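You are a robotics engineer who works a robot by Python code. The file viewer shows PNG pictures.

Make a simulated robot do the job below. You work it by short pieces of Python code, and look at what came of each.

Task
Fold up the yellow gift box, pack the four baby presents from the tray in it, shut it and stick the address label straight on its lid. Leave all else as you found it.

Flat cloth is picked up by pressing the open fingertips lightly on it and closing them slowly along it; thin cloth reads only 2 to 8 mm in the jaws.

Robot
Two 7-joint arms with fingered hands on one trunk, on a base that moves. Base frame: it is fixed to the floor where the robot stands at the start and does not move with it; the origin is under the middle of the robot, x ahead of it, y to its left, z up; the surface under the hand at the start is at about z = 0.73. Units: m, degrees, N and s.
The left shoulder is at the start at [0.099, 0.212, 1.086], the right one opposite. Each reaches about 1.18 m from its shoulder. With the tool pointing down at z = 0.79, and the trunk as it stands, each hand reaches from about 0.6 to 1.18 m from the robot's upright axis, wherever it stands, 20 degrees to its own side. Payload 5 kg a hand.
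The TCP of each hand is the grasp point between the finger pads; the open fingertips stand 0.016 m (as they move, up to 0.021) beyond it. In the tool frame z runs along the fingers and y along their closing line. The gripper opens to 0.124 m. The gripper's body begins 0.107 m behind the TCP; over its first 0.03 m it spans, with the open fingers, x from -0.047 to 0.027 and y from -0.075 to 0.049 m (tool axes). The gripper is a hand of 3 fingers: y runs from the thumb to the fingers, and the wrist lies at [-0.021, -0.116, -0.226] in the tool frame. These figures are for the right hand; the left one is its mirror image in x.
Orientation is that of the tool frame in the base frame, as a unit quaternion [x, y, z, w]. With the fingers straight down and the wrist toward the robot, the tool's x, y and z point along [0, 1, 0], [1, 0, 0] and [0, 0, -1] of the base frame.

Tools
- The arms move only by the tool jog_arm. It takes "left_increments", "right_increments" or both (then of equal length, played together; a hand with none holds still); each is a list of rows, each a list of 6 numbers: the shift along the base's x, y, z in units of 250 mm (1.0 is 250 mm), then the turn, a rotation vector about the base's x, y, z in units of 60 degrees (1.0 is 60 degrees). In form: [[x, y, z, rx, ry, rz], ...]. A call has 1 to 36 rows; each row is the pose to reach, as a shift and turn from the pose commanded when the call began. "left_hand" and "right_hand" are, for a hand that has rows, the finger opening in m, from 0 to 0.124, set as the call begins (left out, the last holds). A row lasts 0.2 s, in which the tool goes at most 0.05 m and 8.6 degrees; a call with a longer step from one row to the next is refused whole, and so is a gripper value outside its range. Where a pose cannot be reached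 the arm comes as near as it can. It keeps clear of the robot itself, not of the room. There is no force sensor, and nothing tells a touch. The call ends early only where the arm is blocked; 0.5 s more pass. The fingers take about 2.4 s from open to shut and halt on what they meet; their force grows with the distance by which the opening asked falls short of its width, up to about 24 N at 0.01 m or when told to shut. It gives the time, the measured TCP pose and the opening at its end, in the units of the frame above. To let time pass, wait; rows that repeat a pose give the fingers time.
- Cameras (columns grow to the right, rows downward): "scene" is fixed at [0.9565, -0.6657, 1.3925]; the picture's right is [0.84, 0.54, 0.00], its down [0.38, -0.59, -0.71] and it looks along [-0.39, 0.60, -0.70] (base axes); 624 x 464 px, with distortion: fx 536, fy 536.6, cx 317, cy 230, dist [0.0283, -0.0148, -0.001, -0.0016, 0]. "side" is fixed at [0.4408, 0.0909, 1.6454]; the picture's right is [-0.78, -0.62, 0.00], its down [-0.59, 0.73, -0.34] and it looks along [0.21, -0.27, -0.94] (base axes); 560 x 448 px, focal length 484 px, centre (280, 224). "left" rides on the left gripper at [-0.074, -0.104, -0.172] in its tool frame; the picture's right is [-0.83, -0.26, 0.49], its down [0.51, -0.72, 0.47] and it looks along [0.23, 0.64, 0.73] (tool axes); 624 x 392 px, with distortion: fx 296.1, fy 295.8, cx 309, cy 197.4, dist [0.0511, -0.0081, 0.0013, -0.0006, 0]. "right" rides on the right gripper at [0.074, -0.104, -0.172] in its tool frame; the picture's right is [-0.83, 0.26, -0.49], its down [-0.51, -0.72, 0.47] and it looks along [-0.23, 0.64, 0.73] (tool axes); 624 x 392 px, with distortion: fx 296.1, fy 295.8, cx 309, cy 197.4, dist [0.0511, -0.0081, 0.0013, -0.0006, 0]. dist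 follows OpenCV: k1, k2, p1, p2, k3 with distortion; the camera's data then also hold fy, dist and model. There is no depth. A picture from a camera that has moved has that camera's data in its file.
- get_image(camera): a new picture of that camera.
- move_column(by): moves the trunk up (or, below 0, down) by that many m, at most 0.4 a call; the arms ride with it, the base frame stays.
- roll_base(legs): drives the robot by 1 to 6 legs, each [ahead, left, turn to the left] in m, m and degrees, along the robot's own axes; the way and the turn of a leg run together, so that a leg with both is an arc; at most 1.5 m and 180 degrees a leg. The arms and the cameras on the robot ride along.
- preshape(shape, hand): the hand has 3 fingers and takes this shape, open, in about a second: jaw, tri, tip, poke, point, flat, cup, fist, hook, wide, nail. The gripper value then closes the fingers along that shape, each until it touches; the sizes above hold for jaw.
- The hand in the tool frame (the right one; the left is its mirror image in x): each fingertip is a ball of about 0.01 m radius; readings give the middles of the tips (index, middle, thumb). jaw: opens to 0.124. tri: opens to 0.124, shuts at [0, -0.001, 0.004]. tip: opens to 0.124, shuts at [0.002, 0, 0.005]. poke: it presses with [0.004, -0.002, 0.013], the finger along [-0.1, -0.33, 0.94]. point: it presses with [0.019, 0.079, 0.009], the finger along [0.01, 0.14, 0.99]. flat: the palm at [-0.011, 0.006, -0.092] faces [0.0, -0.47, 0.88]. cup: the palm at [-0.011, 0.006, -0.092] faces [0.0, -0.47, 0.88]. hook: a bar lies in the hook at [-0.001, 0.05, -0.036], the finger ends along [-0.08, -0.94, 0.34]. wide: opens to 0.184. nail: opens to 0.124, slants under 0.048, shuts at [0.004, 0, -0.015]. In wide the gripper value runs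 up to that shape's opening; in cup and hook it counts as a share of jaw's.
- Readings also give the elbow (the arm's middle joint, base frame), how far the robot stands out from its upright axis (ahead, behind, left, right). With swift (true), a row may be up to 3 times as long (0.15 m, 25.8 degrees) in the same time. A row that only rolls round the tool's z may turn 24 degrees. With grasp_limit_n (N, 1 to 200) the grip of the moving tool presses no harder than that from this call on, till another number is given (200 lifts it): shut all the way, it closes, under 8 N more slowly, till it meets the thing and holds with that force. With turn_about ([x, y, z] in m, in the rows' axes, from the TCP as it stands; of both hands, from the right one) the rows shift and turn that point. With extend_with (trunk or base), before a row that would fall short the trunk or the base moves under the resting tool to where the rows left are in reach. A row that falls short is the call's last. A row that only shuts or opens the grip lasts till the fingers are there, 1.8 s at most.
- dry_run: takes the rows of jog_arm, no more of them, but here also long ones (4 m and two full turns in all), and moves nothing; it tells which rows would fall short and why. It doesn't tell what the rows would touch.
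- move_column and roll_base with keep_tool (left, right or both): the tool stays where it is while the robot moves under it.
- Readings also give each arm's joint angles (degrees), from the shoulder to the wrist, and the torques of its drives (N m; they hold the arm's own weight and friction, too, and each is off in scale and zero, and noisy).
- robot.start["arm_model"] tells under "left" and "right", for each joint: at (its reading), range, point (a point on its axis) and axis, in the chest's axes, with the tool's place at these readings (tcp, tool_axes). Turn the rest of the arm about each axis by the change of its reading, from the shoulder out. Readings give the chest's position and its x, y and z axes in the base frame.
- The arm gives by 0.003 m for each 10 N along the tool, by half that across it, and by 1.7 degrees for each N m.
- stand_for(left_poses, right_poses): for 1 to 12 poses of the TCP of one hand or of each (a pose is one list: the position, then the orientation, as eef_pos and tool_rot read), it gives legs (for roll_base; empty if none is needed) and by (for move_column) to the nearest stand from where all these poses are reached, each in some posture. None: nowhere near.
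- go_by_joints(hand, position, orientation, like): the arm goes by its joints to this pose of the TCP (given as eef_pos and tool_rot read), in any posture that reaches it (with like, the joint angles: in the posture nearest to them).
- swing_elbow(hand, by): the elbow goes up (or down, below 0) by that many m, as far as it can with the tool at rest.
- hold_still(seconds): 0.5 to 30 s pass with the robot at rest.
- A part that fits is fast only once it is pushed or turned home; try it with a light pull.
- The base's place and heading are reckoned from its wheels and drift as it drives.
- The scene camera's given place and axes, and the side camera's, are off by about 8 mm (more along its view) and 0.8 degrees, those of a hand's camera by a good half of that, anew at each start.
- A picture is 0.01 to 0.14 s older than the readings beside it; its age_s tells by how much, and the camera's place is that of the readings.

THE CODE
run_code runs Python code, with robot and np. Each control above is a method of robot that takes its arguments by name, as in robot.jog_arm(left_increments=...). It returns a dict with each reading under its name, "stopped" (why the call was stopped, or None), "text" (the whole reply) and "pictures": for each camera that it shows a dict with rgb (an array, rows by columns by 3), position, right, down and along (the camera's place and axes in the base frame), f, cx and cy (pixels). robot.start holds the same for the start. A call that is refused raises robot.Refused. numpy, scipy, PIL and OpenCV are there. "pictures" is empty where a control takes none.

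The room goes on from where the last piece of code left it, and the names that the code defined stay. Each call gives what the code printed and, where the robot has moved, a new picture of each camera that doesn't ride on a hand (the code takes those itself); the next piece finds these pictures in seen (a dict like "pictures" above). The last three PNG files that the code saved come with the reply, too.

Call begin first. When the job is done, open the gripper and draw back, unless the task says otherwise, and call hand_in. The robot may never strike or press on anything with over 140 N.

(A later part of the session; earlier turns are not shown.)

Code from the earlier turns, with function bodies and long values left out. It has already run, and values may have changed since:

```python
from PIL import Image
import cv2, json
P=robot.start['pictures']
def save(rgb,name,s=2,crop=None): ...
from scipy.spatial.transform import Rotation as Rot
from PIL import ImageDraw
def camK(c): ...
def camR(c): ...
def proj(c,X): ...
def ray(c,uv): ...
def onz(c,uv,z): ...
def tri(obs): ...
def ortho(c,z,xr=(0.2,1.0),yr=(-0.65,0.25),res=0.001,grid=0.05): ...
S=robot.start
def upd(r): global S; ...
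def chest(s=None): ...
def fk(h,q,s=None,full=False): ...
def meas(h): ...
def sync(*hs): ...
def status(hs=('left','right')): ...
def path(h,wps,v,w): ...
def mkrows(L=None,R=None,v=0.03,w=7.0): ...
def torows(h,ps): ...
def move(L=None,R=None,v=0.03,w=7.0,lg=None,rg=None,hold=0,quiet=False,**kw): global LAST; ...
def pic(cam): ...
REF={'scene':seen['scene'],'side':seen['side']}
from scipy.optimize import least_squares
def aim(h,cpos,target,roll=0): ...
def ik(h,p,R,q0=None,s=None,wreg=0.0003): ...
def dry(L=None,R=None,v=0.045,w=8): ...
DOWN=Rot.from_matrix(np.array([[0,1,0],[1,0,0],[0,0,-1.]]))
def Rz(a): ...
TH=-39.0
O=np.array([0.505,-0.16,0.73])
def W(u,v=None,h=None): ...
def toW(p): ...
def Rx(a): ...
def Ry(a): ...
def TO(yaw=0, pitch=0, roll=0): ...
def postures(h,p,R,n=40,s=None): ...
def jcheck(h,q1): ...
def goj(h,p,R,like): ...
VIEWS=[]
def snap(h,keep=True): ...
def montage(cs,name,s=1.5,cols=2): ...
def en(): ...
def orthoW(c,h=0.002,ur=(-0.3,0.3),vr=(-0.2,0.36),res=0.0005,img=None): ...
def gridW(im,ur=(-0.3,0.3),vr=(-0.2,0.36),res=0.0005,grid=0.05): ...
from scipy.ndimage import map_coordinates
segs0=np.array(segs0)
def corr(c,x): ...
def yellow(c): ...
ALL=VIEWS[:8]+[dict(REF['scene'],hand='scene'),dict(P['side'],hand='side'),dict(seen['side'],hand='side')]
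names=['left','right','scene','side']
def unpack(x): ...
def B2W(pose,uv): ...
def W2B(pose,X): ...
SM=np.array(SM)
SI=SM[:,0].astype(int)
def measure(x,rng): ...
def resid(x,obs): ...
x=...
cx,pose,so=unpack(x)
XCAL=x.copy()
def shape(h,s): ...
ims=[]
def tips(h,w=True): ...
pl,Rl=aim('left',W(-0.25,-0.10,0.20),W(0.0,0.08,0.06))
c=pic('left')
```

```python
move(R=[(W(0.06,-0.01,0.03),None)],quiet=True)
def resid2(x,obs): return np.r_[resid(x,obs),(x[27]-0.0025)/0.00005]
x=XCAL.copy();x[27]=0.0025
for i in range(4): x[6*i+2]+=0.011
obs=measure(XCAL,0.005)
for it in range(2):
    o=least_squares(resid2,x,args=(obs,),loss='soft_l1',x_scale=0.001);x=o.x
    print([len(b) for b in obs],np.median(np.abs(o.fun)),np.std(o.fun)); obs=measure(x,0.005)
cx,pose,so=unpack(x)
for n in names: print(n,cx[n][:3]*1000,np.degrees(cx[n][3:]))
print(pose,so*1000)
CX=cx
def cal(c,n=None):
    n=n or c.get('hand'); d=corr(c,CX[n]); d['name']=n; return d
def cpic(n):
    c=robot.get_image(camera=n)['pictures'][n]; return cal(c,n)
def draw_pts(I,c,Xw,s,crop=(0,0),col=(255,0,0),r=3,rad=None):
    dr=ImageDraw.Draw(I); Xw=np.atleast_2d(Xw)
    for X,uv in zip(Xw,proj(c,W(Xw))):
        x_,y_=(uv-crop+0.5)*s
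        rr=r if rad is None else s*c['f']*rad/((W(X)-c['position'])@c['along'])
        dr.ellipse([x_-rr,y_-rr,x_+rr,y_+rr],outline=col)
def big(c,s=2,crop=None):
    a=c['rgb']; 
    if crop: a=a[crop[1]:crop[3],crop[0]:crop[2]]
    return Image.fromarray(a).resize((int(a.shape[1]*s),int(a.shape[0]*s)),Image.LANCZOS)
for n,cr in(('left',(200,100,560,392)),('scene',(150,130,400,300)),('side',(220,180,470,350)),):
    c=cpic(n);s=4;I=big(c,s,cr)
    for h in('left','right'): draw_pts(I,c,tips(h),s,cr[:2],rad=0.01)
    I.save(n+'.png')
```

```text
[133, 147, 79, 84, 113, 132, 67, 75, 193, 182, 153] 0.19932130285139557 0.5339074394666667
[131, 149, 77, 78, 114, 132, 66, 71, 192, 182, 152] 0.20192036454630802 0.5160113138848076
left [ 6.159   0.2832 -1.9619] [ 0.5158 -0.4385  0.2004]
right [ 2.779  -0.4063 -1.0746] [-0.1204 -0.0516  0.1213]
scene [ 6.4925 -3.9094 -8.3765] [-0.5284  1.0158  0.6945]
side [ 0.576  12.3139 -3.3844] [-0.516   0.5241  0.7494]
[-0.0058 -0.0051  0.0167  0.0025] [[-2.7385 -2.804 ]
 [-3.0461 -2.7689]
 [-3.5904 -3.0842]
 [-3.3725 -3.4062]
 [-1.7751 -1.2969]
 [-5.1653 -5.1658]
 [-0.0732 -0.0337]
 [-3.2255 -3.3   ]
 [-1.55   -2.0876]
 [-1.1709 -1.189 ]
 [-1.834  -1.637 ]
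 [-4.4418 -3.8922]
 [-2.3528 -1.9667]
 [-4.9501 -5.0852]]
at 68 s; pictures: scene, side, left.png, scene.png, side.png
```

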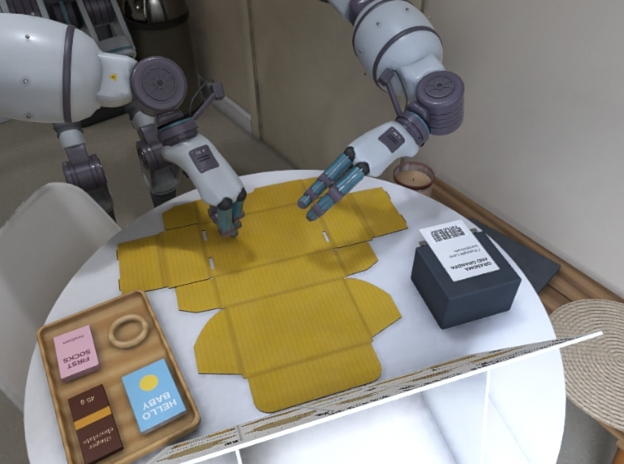

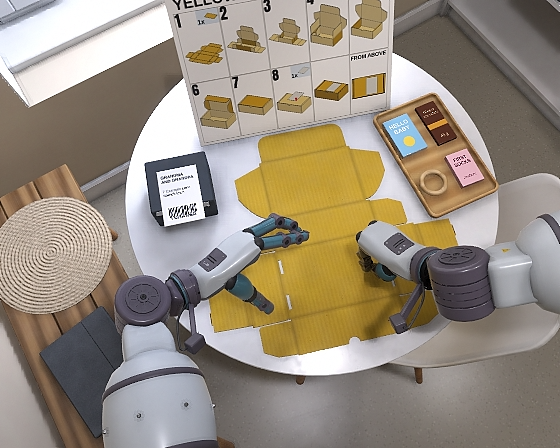

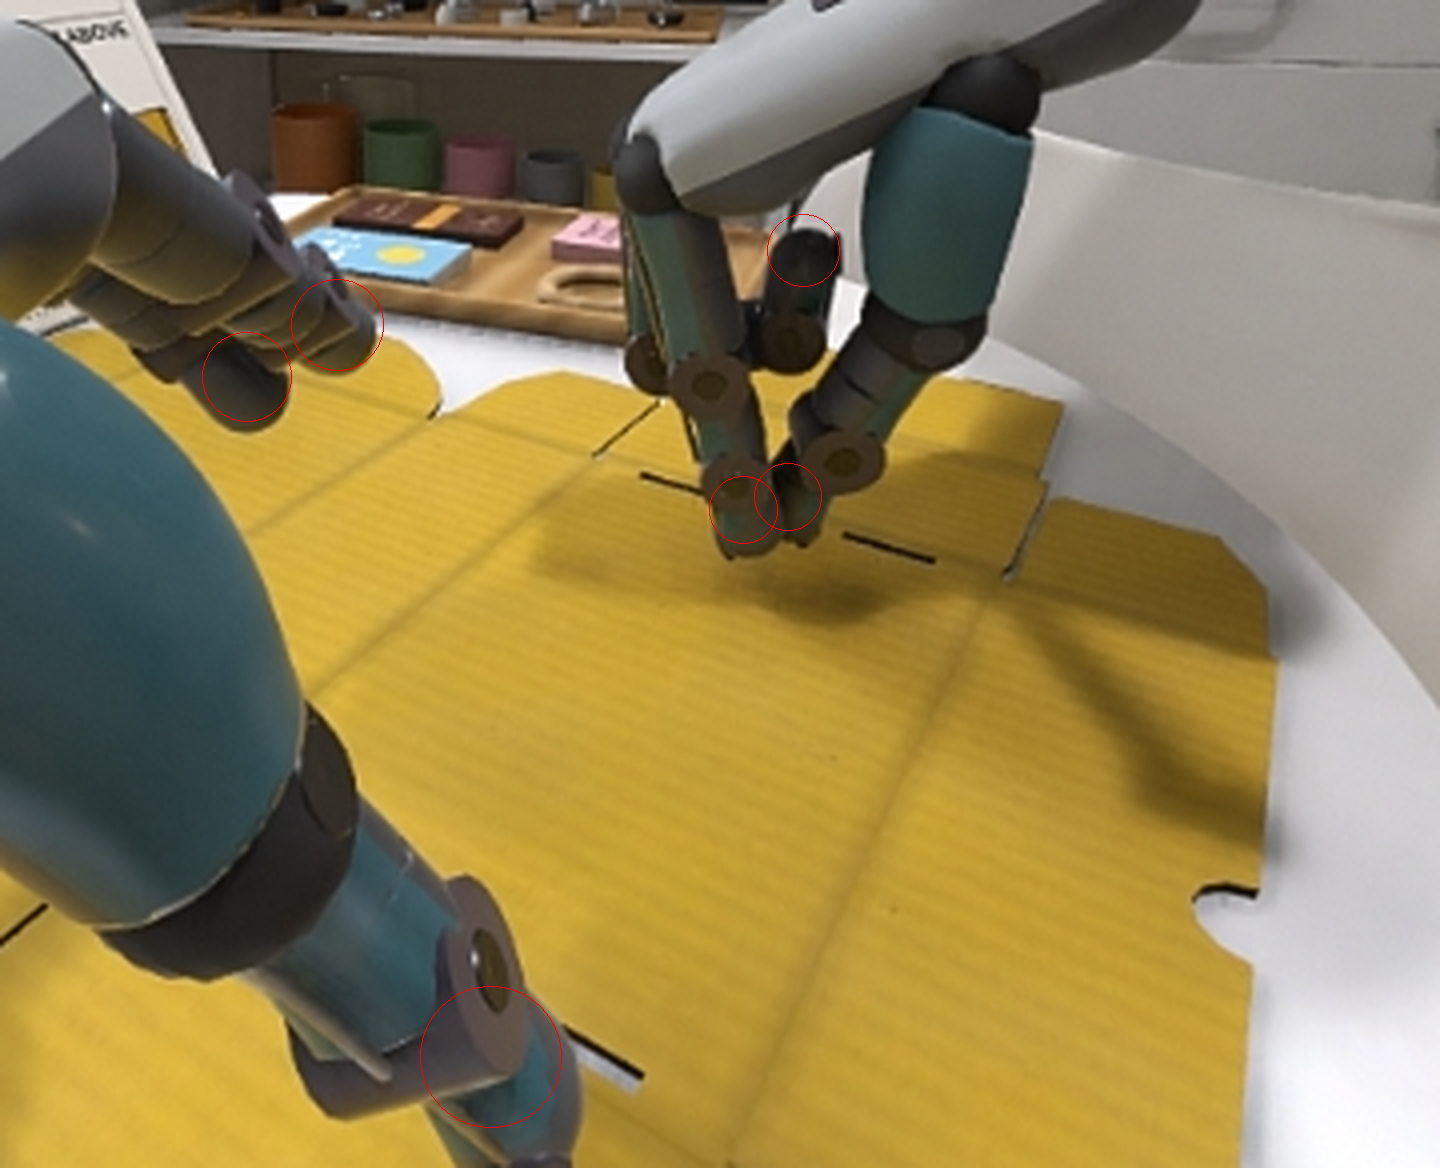

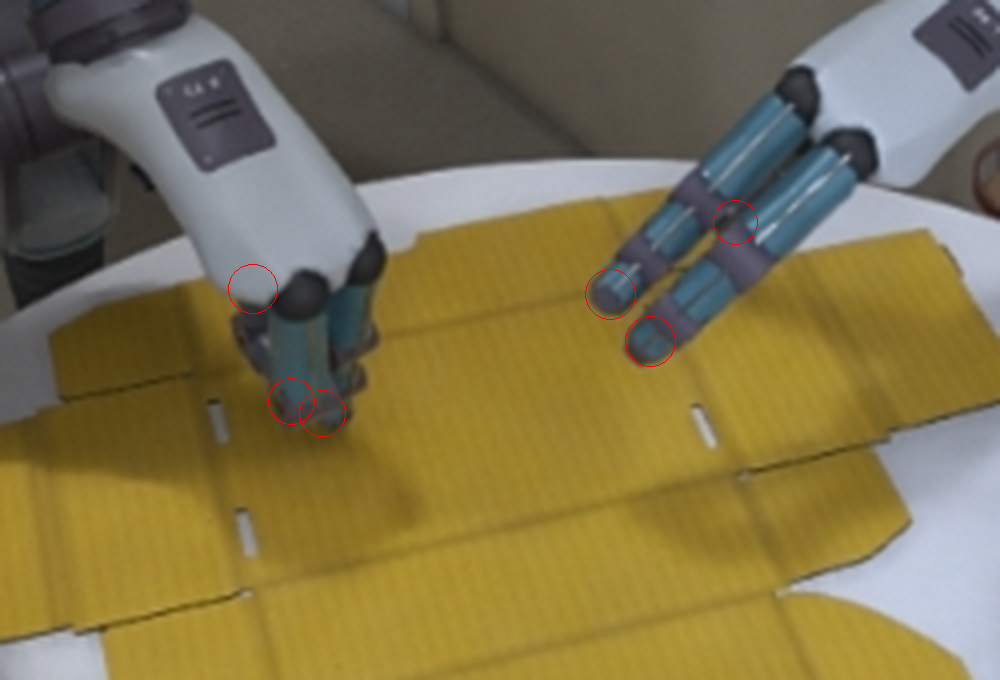

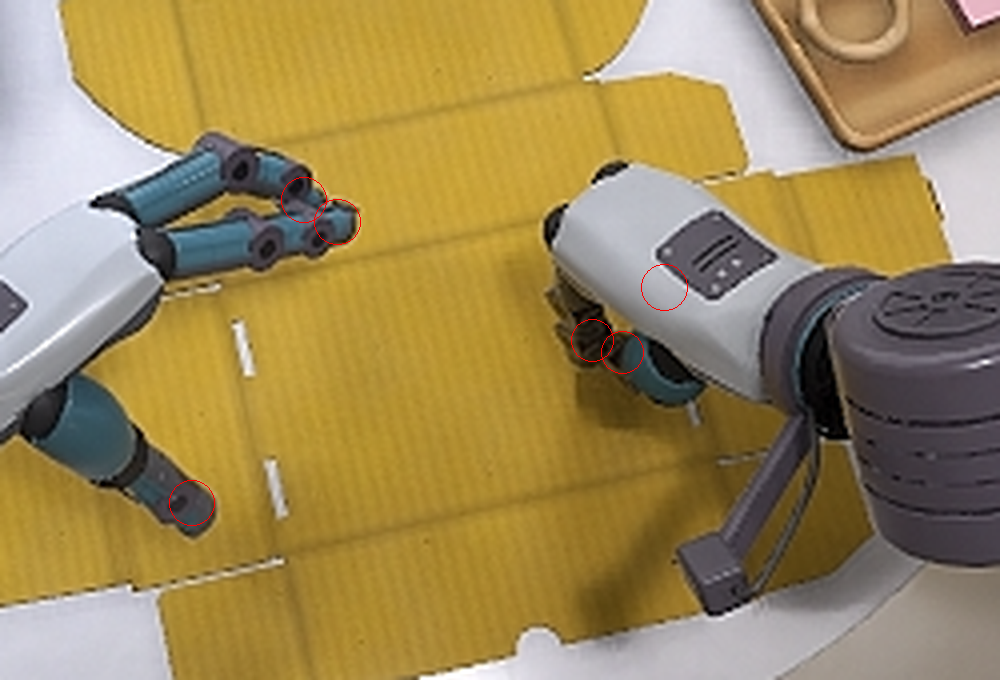

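```python
# re-centre the table frame on the blank as it lies now
O=W(pose[0],pose[1],0.0); TH=TH+np.degrees(pose[2]); RW=Rz(TH-90); print(O,TH)
ur=(-0.27,0.27);vr=(-0.15,0.15)
gridW(orthoW(cal(VIEWS[4]),0.0025,ur,vr,0.0003),ur,vr,0.0003,0.02).save('o1.png')
ur=(-0.2,0.2);vr=(0.05,0.35)
gridW(orthoW(cal(VIEWS[6]),0.0025,ur,vr,0.0003),ur,vr,0.0003,0.02).save('o2.png')
ur=(-0.42,0.45);vr=(-0.22,0.42)
gridW(orthoW(cal(REF['side'],'side'),0.0,ur,vr,0.0006),ur,vr,0.0006,0.05).save('o3.png')
```

```text
[ 0.5047 -0.1523  0.73  ] -38.043725382774454
at 68 s; pictures: o1.png, o2.png, o3.png
```

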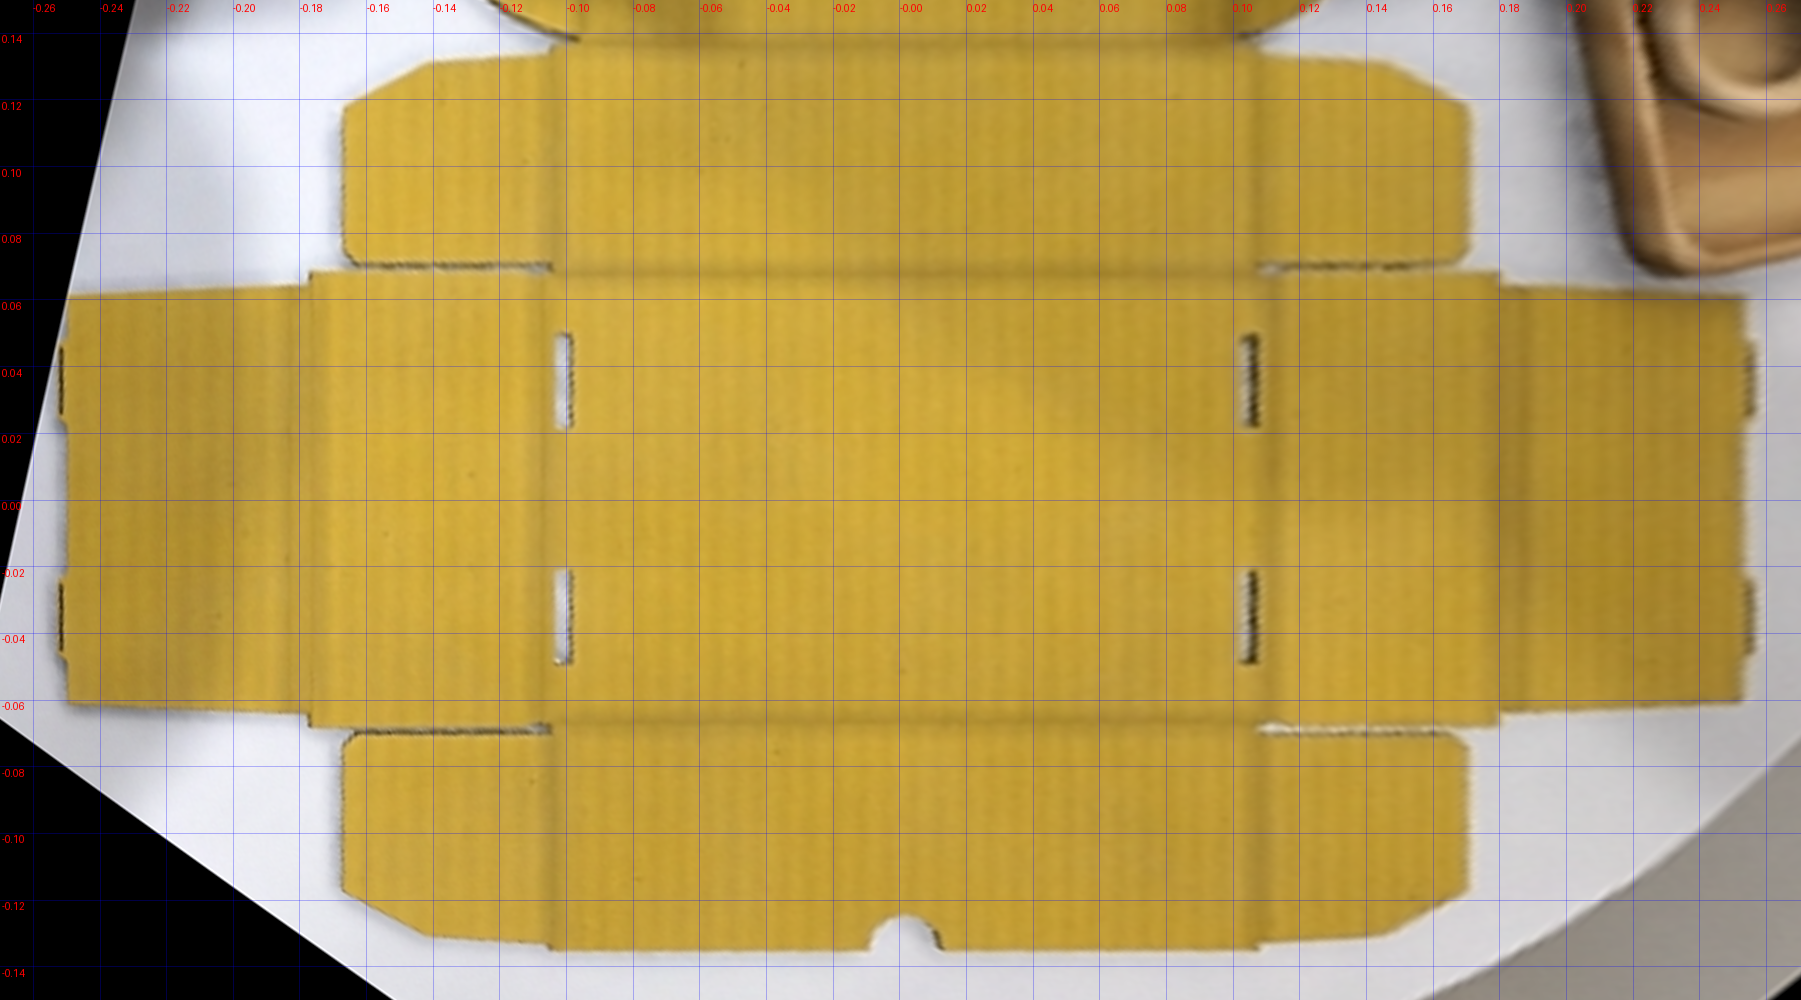

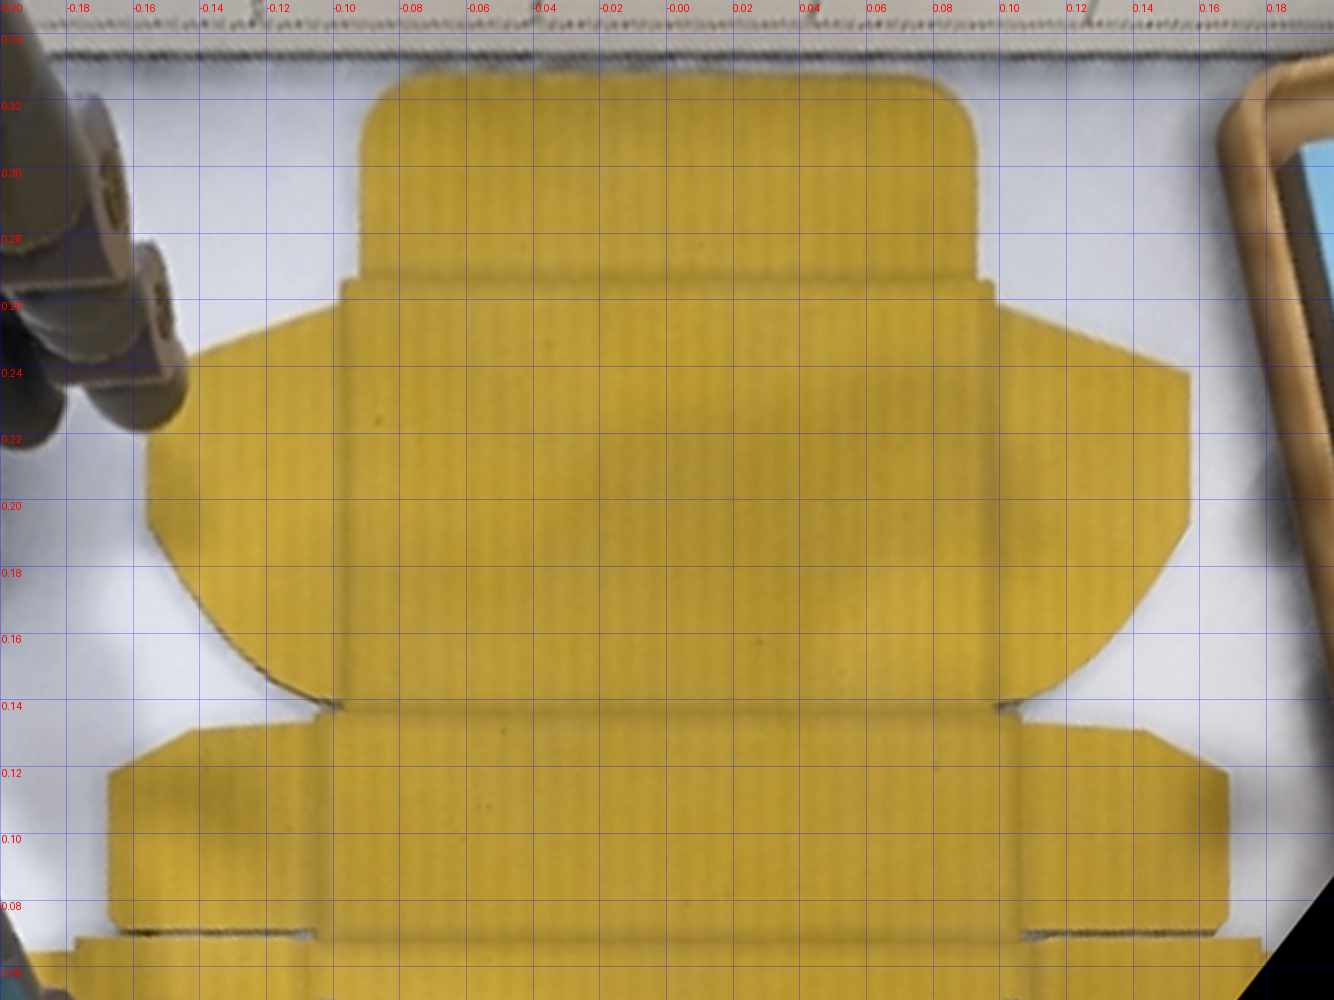

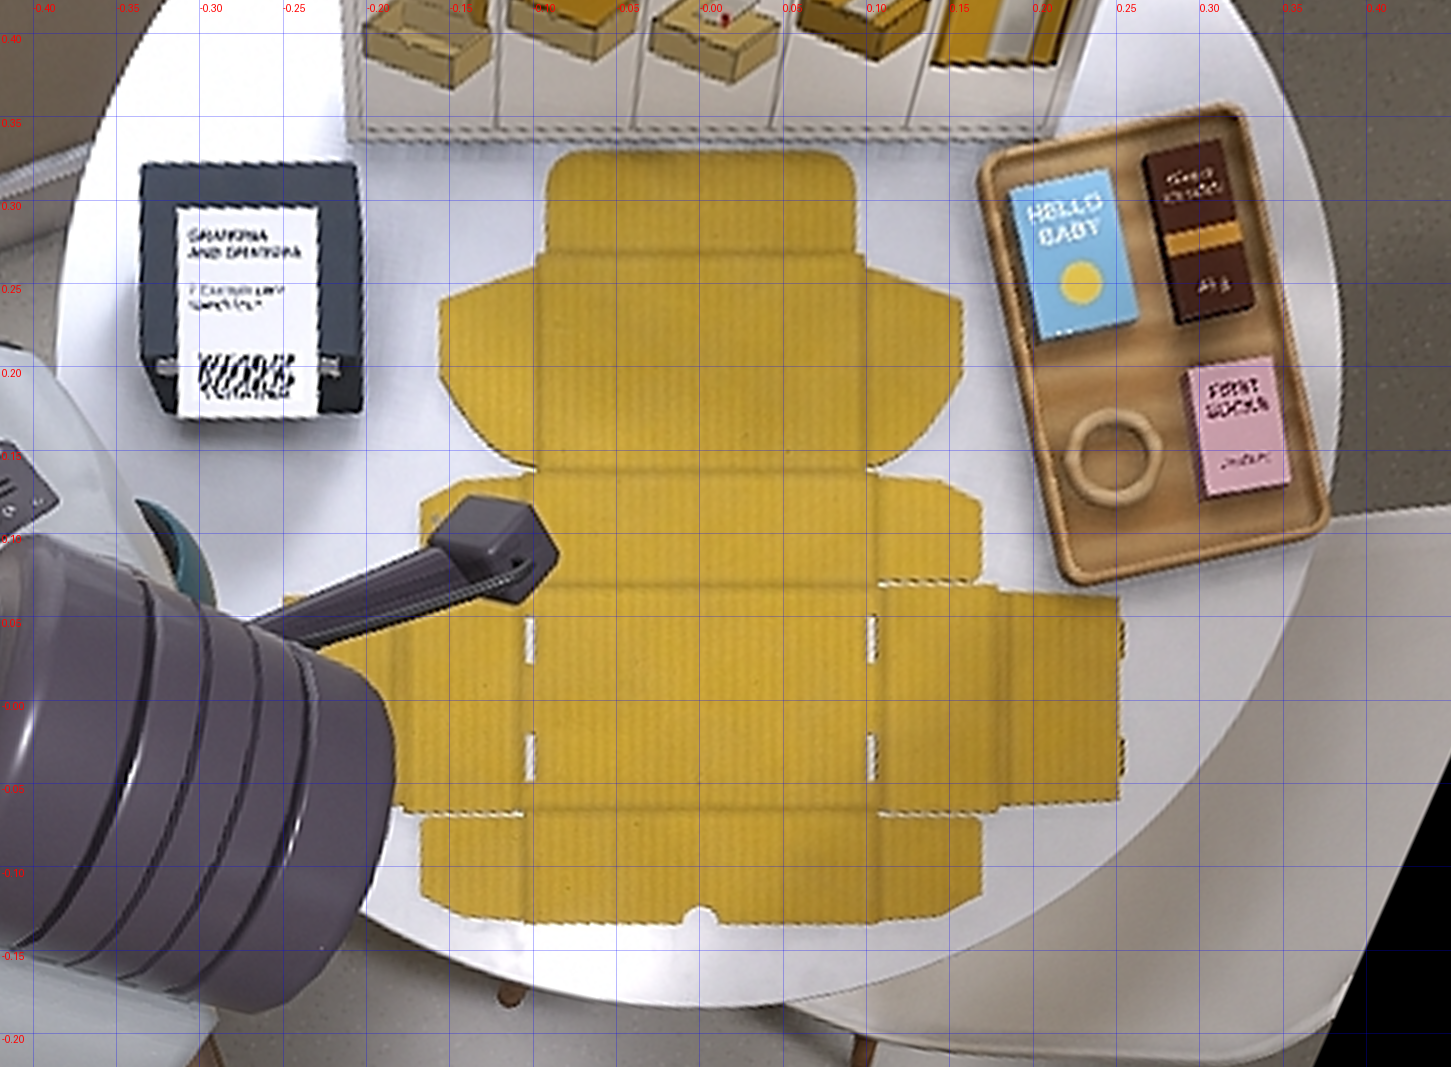

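```python
T_=0.0025
def mir(p): return [(-a,b) for a,b in p][::-1]
PAN={}
def addp(n,par,hp,ax,poly): PAN[n]=dict(par=par,hp=np.array([*hp,0.]) if hp else None,ax=np.array([*ax,0.]) if ax else None,poly=np.array([[a,b,0.] for a,b in poly]))
addp('base',None,None,None,[(-.109,-.0672),(.109,-.0672),(.109,.0672),(-.109,.0672)])
addp('F','base',(0,-.0672),(-1,0),[(-.1055,-.0672),(-.1055,-.135),(-.011,-.135),(-.007,-.127),(0,-.124),(.007,-.127),(.011,-.135),(.1055,-.135),(.1055,-.0672)])
addp('B','base',(0,.0672),(1,0),[(-.1055,.0672),(.1055,.0672),(.1055,.1365),(-.1055,.1365)])
addp('lid','B',(0,.1365),(1,0),[(-.0975,.1365),(.0975,.1365),(.0975,.2665),(-.0975,.2665)])
addp('tuck','lid',(0,.2665),(1,0),[(-.0925,.2665),(.0925,.2665),(.0925,.308),(.086,.322),(.072,.328),(-.072,.328),(-.086,.322),(-.0925,.308)])
for sd,sg in(('R',1),('L',-1)):
    f=lambda p:[(a*sg,b) for a,b in p]
    ear=[(.1055,.0705),(.164,.0705),(.1685,.075),(.1685,.1175),(.143,.131),(.1055,.1335)]
    addp('eB'+sd,'B',(.1055*sg,0),(0,-sg),f(ear))
    addp('eF'+sd,'F',(.1055*sg,0),(0,-sg),f([(a,-b) for a,b in ear]))
    addp('w'+sd,'lid',(.0965*sg,0),(0,-sg),f([(.0965,.138),(.115,.144),(.13,.156),(.143,.173),(.1565,.193),(.1565,.238),(.0965,.259)]))
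    addp('s'+sd,'base',(.109*sg,0),(0,-sg),f([(.109,-.068),(.178,-.068),(.178,.068),(.109,.068)]))
    addp('t'+sd,'s'+sd,(.178*sg,0),(0,-sg),f([(.178,-.064),(.1845,-.064),(.1845,.064),(.178,.064)]))
    addp('i'+sd,'t'+sd,(.1845*sg,0),(0,-sg),f([(.1845,-.064),(.2505,-.061),(.2505,-.047),(.2535,-.046),(.2535,-.025),(.2505,-.024),(.2505,.024),(.2535,.025),(.2535,.046),(.2505,.047),(.2505,.061),(.1845,.064)]))
BX=dict(u=0.,v=0.,yaw=0.,h=0.0015,rx=0.,ry=0.,**{n:0. for n in PAN if n!='base'})
def ptf(n,b=None):
    b=b or BX; p=PAN[n]
    if p['par'] is None: return (Rz(b['yaw'])*Rx(b['rx'])*Ry(b['ry'])).as_matrix(),np.array([b['u'],b['v'],b['h']])
    R,t=ptf(p['par'],b); Rl=Rot.from_rotvec(p['ax']*np.radians(b[n])).as_matrix()
    return R@Rl,t+R@(p['hp']-Rl@p['hp'])
def pp(n,q,b=None):
    R,t=ptf(n,b); q=np.array(q,float)
    if q.shape[-1]==2: q=np.concatenate([q,np.zeros(q.shape[:-1]+(1,))],-1)
    return q@R.T+t
def overlay(c,s=2,crop=None,b=None,only=None,tipsto=True,col=(255,0,0)):
    I=big(c,s,crop); dr=ImageDraw.Draw(I); o=np.array(crop[:2] if crop else (0,0))
    polys=[(n,PAN[n]['poly']) for n in PAN if only is None or n in only]
    if only is None or 'base' in only:
        polys+=[('base',np.array([[a*sa,b_*sb,0] for a,b_ in[(.1,.0215),(.1055,.0215),(.1055,.0495),(.1,.0495)]])) for sa in(1,-1) for sb in(1,-1)]
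    for n,poly in polys:
        X=pp(n,poly,b)
        for a,b2 in zip(X,np.roll(X,-1,0)):
            uv=proj(c,W(a+(b2-a)*np.linspace(0,1,6)[:,None]))
            if uv.min()<-2000: continue
            dr.line([tuple(q) for q in (uv-o+0.5)*s],fill=col,width=1)
    if tipsto:
        for h in('left','right'): draw_pts(I,c,tips(h),s,o,col=(0,255,0),rad=0.01)
    return I
cl=cpic('left');cs=cal(REF['scene'],'scene');cd=cal(REF['side'],'side')
print([toW(tri([(cl,(590,168)),(cs,(57,183))])[0]),tri([(cl,(590,168)),(cs,(57,183))])[1]])
for uv in[(390,364),(450,366),(500,360),(555,345),(520,174)]: print(uv,[toW(onz(cd,uv,z))[0].round(3) for z in(0.45,0.6,0.8)])
overlay(cpic('scene'),3,(90,130,470,430)).save('o1.png')
overlay(cl,2).save('o2.png')
```

```text
[array([ 0.3334, -0.1955,  0.056 ]), [0.0006996065826788751, 0.0006996065826787884]]
(390, 364) [array([ 0.116, -0.178, -0.28 ]), array([ 0.082, -0.182, -0.13 ]), array([ 0.037, -0.188,  0.07 ])]
(450, 366) [array([ 0.254, -0.213, -0.28 ]), array([ 0.202, -0.213, -0.13 ]), array([ 0.134, -0.213,  0.07 ])]
(500, 360) [array([ 0.374, -0.225, -0.28 ]), array([ 0.308, -0.224, -0.13 ]), array([ 0.219, -0.222,  0.07 ])]
(555, 345) [array([ 0.516, -0.221, -0.28 ]), array([ 0.432, -0.22 , -0.13 ]), array([ 0.32 , -0.219,  0.07 ])]
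(520, 174) [array([ 0.611,  0.226, -0.28 ]), array([ 0.515,  0.171, -0.13 ]), array([0.386, 0.098, 0.07 ])]
at 68 s; pictures: o1.png, o2.png
```

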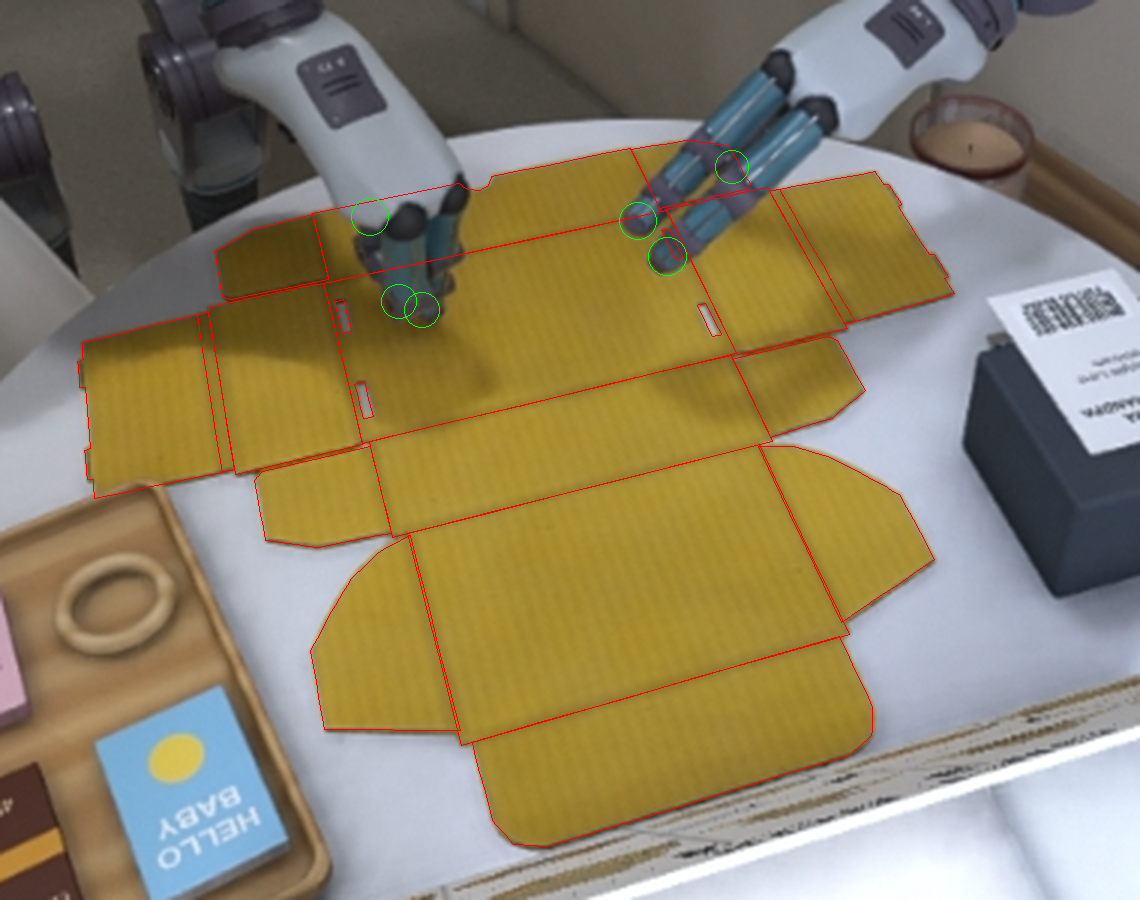

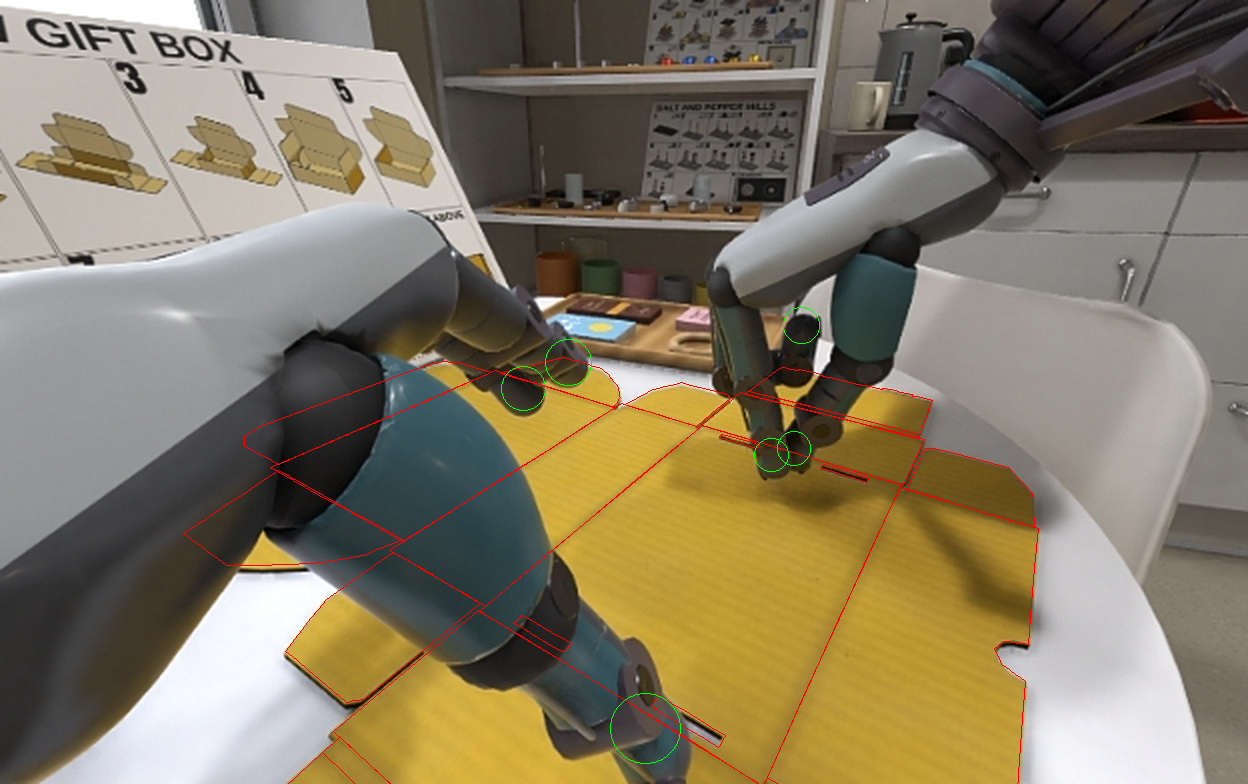

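```python
def orthoT(c,p,R,x0=0.005,yr=(-0.2,0.1),zr=(-0.28,0.03),res=0.0005):
    ys=np.arange(yr[1],yr[0],-res);zs=np.arange(zr[0],zr[1],res)
    Z,Y=np.meshgrid(zs,ys,indexing='ij')
    uv=proj(c,p+R.apply(np.c_[np.full(Y.size,x0),Y.ravel(),Z.ravel()])).astype(np.float32)
    im=cv2.remap(c['rgb'],uv[:,0].reshape(Y.shape),uv[:,1].reshape(Y.shape),cv2.INTER_CUBIC)
    im=(255*(im/255.)**0.7).astype(np.uint8)
    I=Image.fromarray(im);dr=ImageDraw.Draw(I,'RGBA')
    for z in np.arange(-0.28,zr[1],0.02):
        r=(z-zr[0])/res;dr.line([(0,r),(I.width,r)],fill=(0,0,255,70));dr.text((2,r),'%.2f'%z,fill=(255,0,0,255))
    for y in np.arange(-0.2,yr[1],0.02):
        r=(yr[1]-y)/res;dr.line([(r,0),(r,I.height)],fill=(0,0,255,70));dr.text((r,2),'%d'%round(y*100),fill=(255,0,0,255))
    return np.array(I)
p0=np.array([0.3953,-0.249,0.8495]);R0=Rz(-39)*DOWN
L_=[orthoT(cal(c,'left'),p0,R0,yr=(-0.14,0.11),zr=(-0.2,0.03),res=0.0004) for c in (ims[0],ims[1],ims[3],ims[5])]
L_.append(orthoT(cl,*meas('right'),yr=(-0.14,0.11),zr=(-0.2,0.03),res=0.0004))
L_.append(orthoT(cl,*meas('right'),yr=(-0.24,0.07),zr=(-0.28,0.03),res=0.00054))
montage(L_,'m.png',1,3)
```

```text
at 68 s; pictures: m.png
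```

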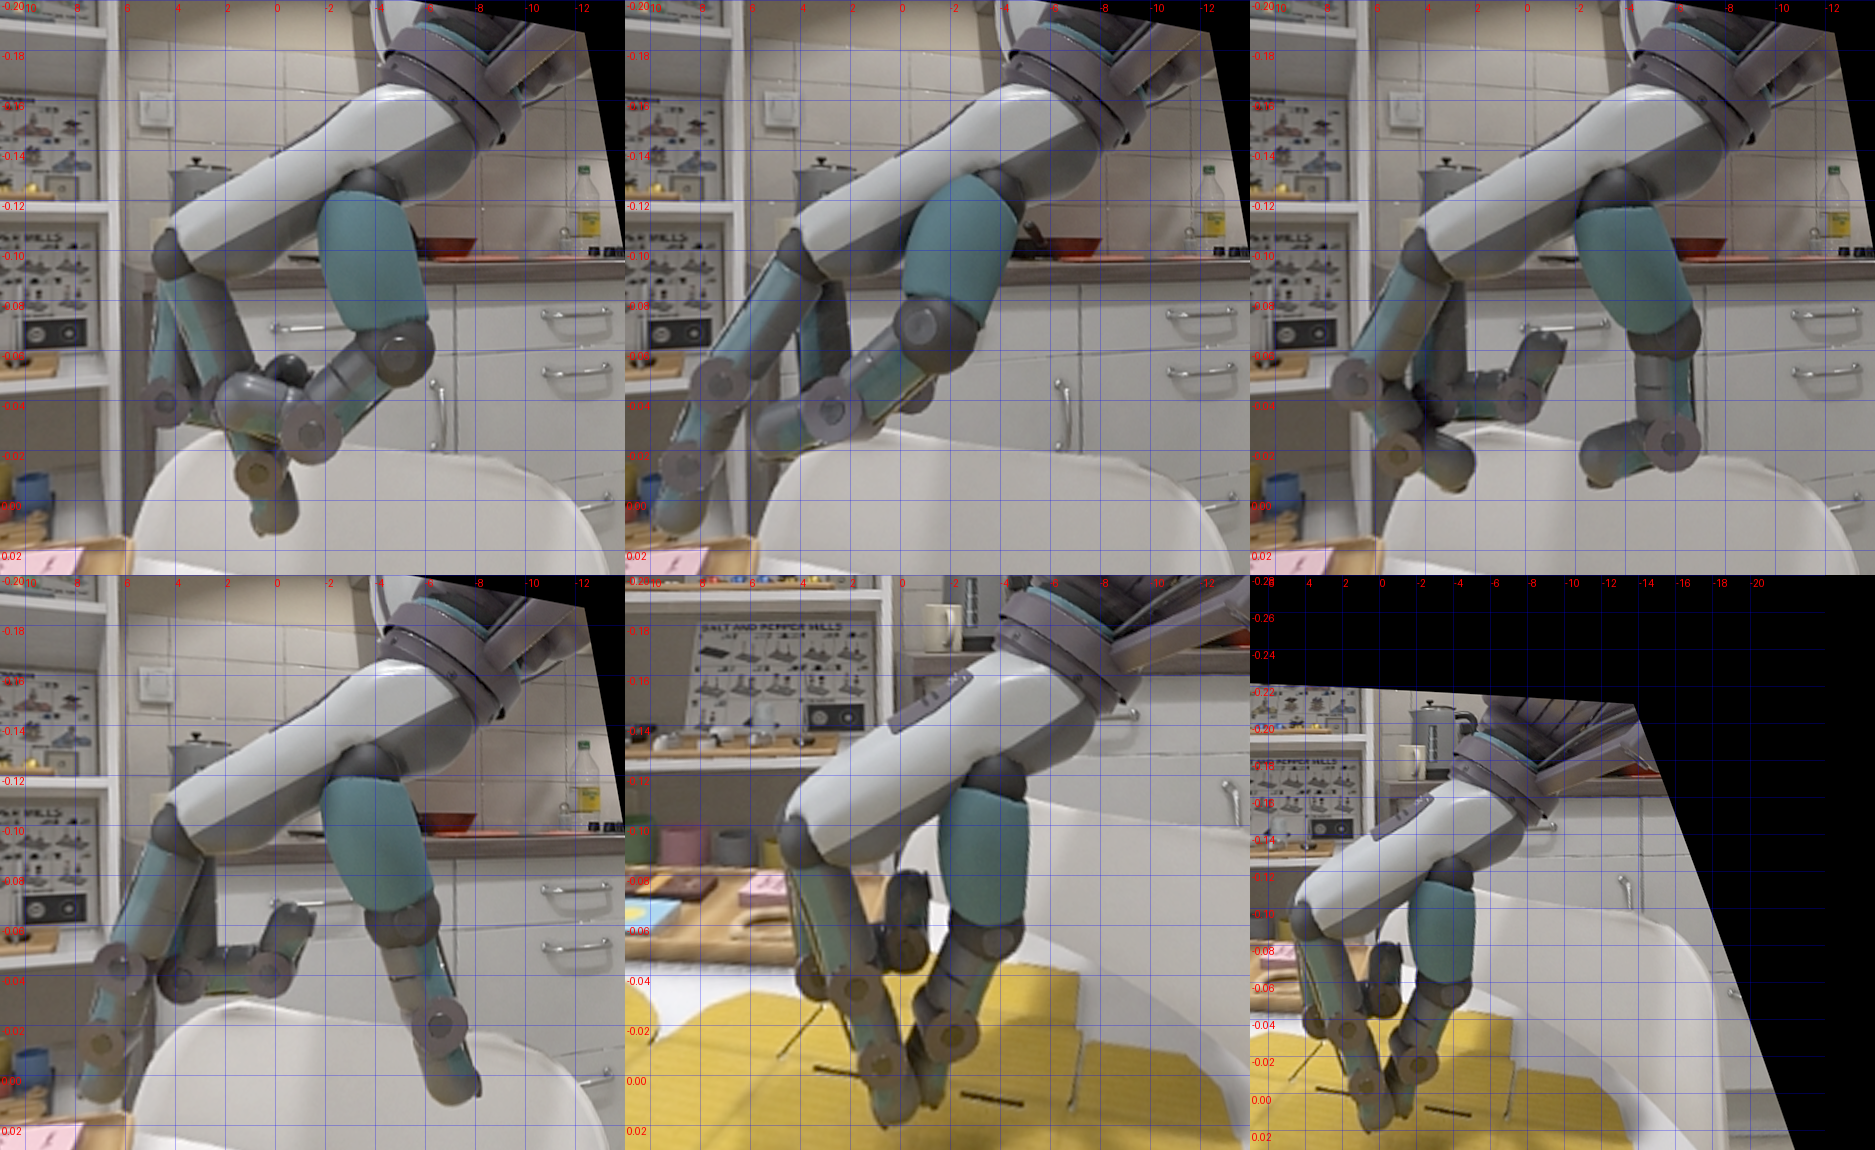

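```python
print(S['right_fingertips'])
def skel(h,shp=None,gap=None):
    shp=shp or S[h+'_shape']; gap=S[h+'_finger_gap'] if gap is None else gap
    t=np.clip(gap/0.124,0,1); L=lambda a,b:np.array(a)*(1-t)+np.array(b)*t
    iM=[0.010,0.038,-0.097];mM=[-0.018,0.036,-0.097];tB=[0.008,-0.037,-0.121]
    I=[iM,L([.009,.025,-.042],[.009,.061,-.044]),L([.008,.013,-.012],[.009,.069,-.013]),L([.008,.01,.005],[.009,.071,.004])]
    M=[mM,L([-.017,.025,-.042],[-.017,.061,-.044]),L([-.016,.013,-.012],[-.016,.069,-.013]),L([-.016,.01,.005],[-.016,.072,.005])]
    Th=[tB,L([.004,-.033,-.057],[.004,-.05,-.06]),L([.001,-.017,-.018],[.001,-.066,-.02]),L([0,-.011,.004],[0,-.072,.002])]
    if shp in('tip','nail'): M=[mM,[-.016,.037,-.04],[-.014,.002,-.042],[-.013,-.004,-.059]]
    if shp=='poke':
        I=[iM,[.009,.02,-.042],[.007,.003,-.013],[.0057,-.0063,.0012]];M=[mM,[-.016,.043,-.04],[-.014,.008,-.036],[-.0128,-.0032,-.051]];Th=[tB,[.012,-.048,-.06],[.02,-.014,-.03],[.023,.0056,-.0437]]
    if shp=='point':
        I=[iM,[.015,.064,-.047],[.018,.076,-.016],[.019,.08,-.001]];M=[mM,[-.016,.03,-.04],[-.015,-.004,-.046],[-.0145,-.0086,-.066]];Th=[tB,[.014,-.015,-.068],[.02,.022,-.04],[.0227,.0415,-.0334]]
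    out=[]
    def cap(n,a,b,r0,r1):
        a=np.array(a,float);b=np.array(b,float);k=max(2,int(np.linalg.norm(b-a)/0.008)+1)
        for s in np.linspace(0,1,k): out.append((n,*(a+(b-a)*s),r0+(r1-r0)*s))
    for n,F in(('idx',I),('mid',M)):
        cap(n+'1',F[0],F[1],.012,.0115);cap(n+'2',F[1],F[2],.0115,.0105);cap(n+'3',F[2],F[3],.0105,.01)
    cap('thb1',Th[0],Th[1],.02,.017);cap('thb2',Th[1],Th[2],.014,.012);cap('thb3',Th[2],Th[3],.012,.011)
    for x_ in(.006,-.018): cap('palm',[x_,.028,-.102],[x_-.004,-.055,-.148],.015,.026)
    cap('flange',[-.018,-.065,-.165],[-.02,-.09,-.195],.036,.045);cap('wrist',[-.021,-.116,-.226],[-.021,-.116,-.225],.068,.068)
    cap('cam',[.0,-.075,-.17],[.078,-.11,-.18],.012,.012);cap('cam',[.078,-.11,-.18],[.078,-.11,-.181],.022,.022)
    nm=[o[0] for o in out];A=np.array([o[1:] for o in out])
    if h=='left': A[:,0]*=-1
    return nm,A
def polydist(q,poly):
    a=poly[:,:2];b=np.roll(a,-1,0);d=b-a
    t=np.clip(((q[:,None]-a)*d).sum(2)/(d*d).sum(1),0,1);dd=np.linalg.norm(q[:,None]-a-t[...,None]*d,axis=2).min(1)
    x,y=q[:,0:1],q[:,1:2]
    with np.errstate(divide='ignore',invalid='ignore'):
        ins=(((a[:,1]>y)!=(b[:,1]>y))&(x<d[:,0]*(y-a[:,1])/d[:,1]+a[:,0])).sum(1)%2==1
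    return np.where(ins,0,dd)
def boxd(X,c,half,R=None):
    q=X-np.array(c); q=q if R is None else q@R
    return np.linalg.norm(np.maximum(np.abs(q)-half,0),axis=1)
def envd(X):
    rr=np.maximum(np.hypot(X[:,0],X[:,1]-0.202)-0.385,0);dz=np.maximum(np.abs(X[:,2]+0.015)-0.015,0)
    return {'table':np.hypot(rr,dz),'printer':boxd(X,[-.262,.245,.04],[.062,.075,.042]),
     'tray':boxd(X,[.268,.212,.01],[.082,.135,.012],Rz(12).as_matrix()),
     'board':boxd(X,[0,.333+.15*np.sin(.45)+.003,.15*np.cos(.45)],[.213,.004,.152],Rx(-26).as_matrix()),
     'chair':boxd(X,[.39,-.04,-.1],[.05,.18,.17],Rz(-10).as_matrix())}
def sph(h,pose,shp=None,gap=None):
    nm,A=skel(h,shp,gap); return nm,toW(pose[0]+pose[1].apply(A[:,:3])),A[:,3]
def clear(h,pose,shp=None,gap=None,b=None,thr=0.006,other=None):
    nm,X,r=sph(h,pose,shp,gap);res={}
    D=envd(X)
    for n in PAN:
        R,t=ptf(n,b);q=(X-t)@R; D[n]=np.hypot(polydist(q[:,:2],PAN[n]['poly']),q[:,2])-0.0012
    for n,d in D.items():
        d=d-r;i=d.argmin()
        if d[i]<thr: res[n]=(nm[i],round(d[i]*1000,1))
    if other is not None:
        n2,X2,r2=sph('left' if h=='right' else 'right',*other); d=np.linalg.norm(X[:,None]-X2,axis=2)-r[:,None]-r2
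        i,j=np.unravel_index(d.argmin(),d.shape)
        if d[i,j]<0.03: res['hand']=(nm[i],n2[j],round(d[i,j]*1000,1))
    return {k:tuple(float(x) if not isinstance(x,str) else x for x in v) for k,v in res.items()}
move(L=[(W(-0.10,0.0,0.10),TO(-60))],R=[(W(0.09,0.0,0.08),TO(45))],quiet=True)
shape('right','jaw')
move(L=[(W(-0.08,0.02,0.06),TO(-50))],R=[(W(0.08,0.02,0.06),TO(45))],lg=0,rg=0,hold=12)
print(S['left_fingertips'],S['right_fingertips'],clear('left',meas('left'),other=(meas('right'),)))
move(L=[(W(-0.075,0.03,0.022),None)],R=[(W(0.075,0.03,0.022),None)],hold=1,v=0.015)
print(tips('left'),tips('right'))
for hh in (0.018,0.016,0.0145):
    move(L=[(W(-0.075,0.03,hh),None)],R=[(W(0.075,0.03,hh),None)],hold=1,quiet=True)
    print(hh,[toW(meas(h)[0]).round(4) for h in('left','right')],S['left_joint torques'],S['right_joint torques'])
```

```text
[[0.0041, 0.0042, 0.0045], [-0.0136, -0.003, -0.0706], [-0.0037, -0.0081, 0.0024]]
jaw 0.1129 [[0.0074, 0.0675, 0.005], [-0.0159, 0.0598, 0.0051], [0.0004, -0.0635, 0.0047]] None
left p [ 0.5709 -0.1026  0.7913] err mm [ 1.1 -1.   1.3] rot err [-0.2 -0.  -0.5] gap 0.0355 jaw q [92.4, 43.2, -75.0, 77.2, 94.8, -51.8, -38.1] elb [0.3337, 0.3706, 1.0797]
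right p [ 0.4724 -0.226   0.7906] err mm [1.2 1.6 0.6] rot err [ 0.   0.  -0.1] gap 0.0663 jaw q [111.2, 27.5, -106.9, 90.3, 54.9, -41.1, 48.5] elb [0.0145, -0.4933, 1.1689]
[[-0.0081, 0.0248, 0.0053], [0.0148, 0.0253, 0.0056], [-0.0001, -0.0303, 0.0035]] [[0.0079, 0.0652, 0.0057], [-0.0148, 0.0235, 0.0046], [0.0, -0.038, 0.0038]] {}
left p [ 0.5748 -0.1122  0.7538] err mm [ 0.2 -0.5  1.8] rot err [-0.2 -0.  -0.5] gap 0.0001 jaw q [90.1, 40.6, -74.6, 73.2, 94.6, -50.3, -40.9] elb [0.3323, 0.3543, 1.0574]
right p [ 0.4828 -0.2304  0.7513] err mm [ 0.7 -0.6 -0.7] rot err [ 0.   0.  -0.1] gap 0.0438 jaw q [107.9, 25.5, -106.8, 85.5, 53.9, -38.7, 47.0] elb [0.0194, -0.4797, 1.14]
[[-0.065   0.029   0.0183]
 [-0.0799  0.0459  0.0185]
 [-0.0828  0.0244  0.0203]] [[0.0235 0.0715 0.0156]
 [0.0821 0.0452 0.0164]
 [0.0923 0.0132 0.017 ]]
0.018 [array([-0.0739,  0.0295,  0.0186]), array([0.074 , 0.0307, 0.0205])] [42.74, 6.54, 21.54, 4.49, 1.29, 1.23, -0.03] [42.2, -0.44, 17.57, -0.16, -0.58, 0.75, 0.2]
0.016 [array([-0.0754,  0.0305,  0.0197]), array([0.0744, 0.0317, 0.0183])] [40.28, 7.5, 20.21, 3.52, 0.79, 1.47, -0.13] [40.89, 2.37, 15.81, 0.63, 0.13, 0.09, 0.15]
0.0145 [array([-0.0755,  0.0305,  0.0197]), array([0.0716, 0.0327, 0.0193])] [38.76, 6.39, 18.44, 3.65, 0.88, 1.15, -0.03] [36.91, 1.77, 14.57, 2.13, 0.08, -0.14, 0.06]
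at 79 s; pictures: scene, side
```

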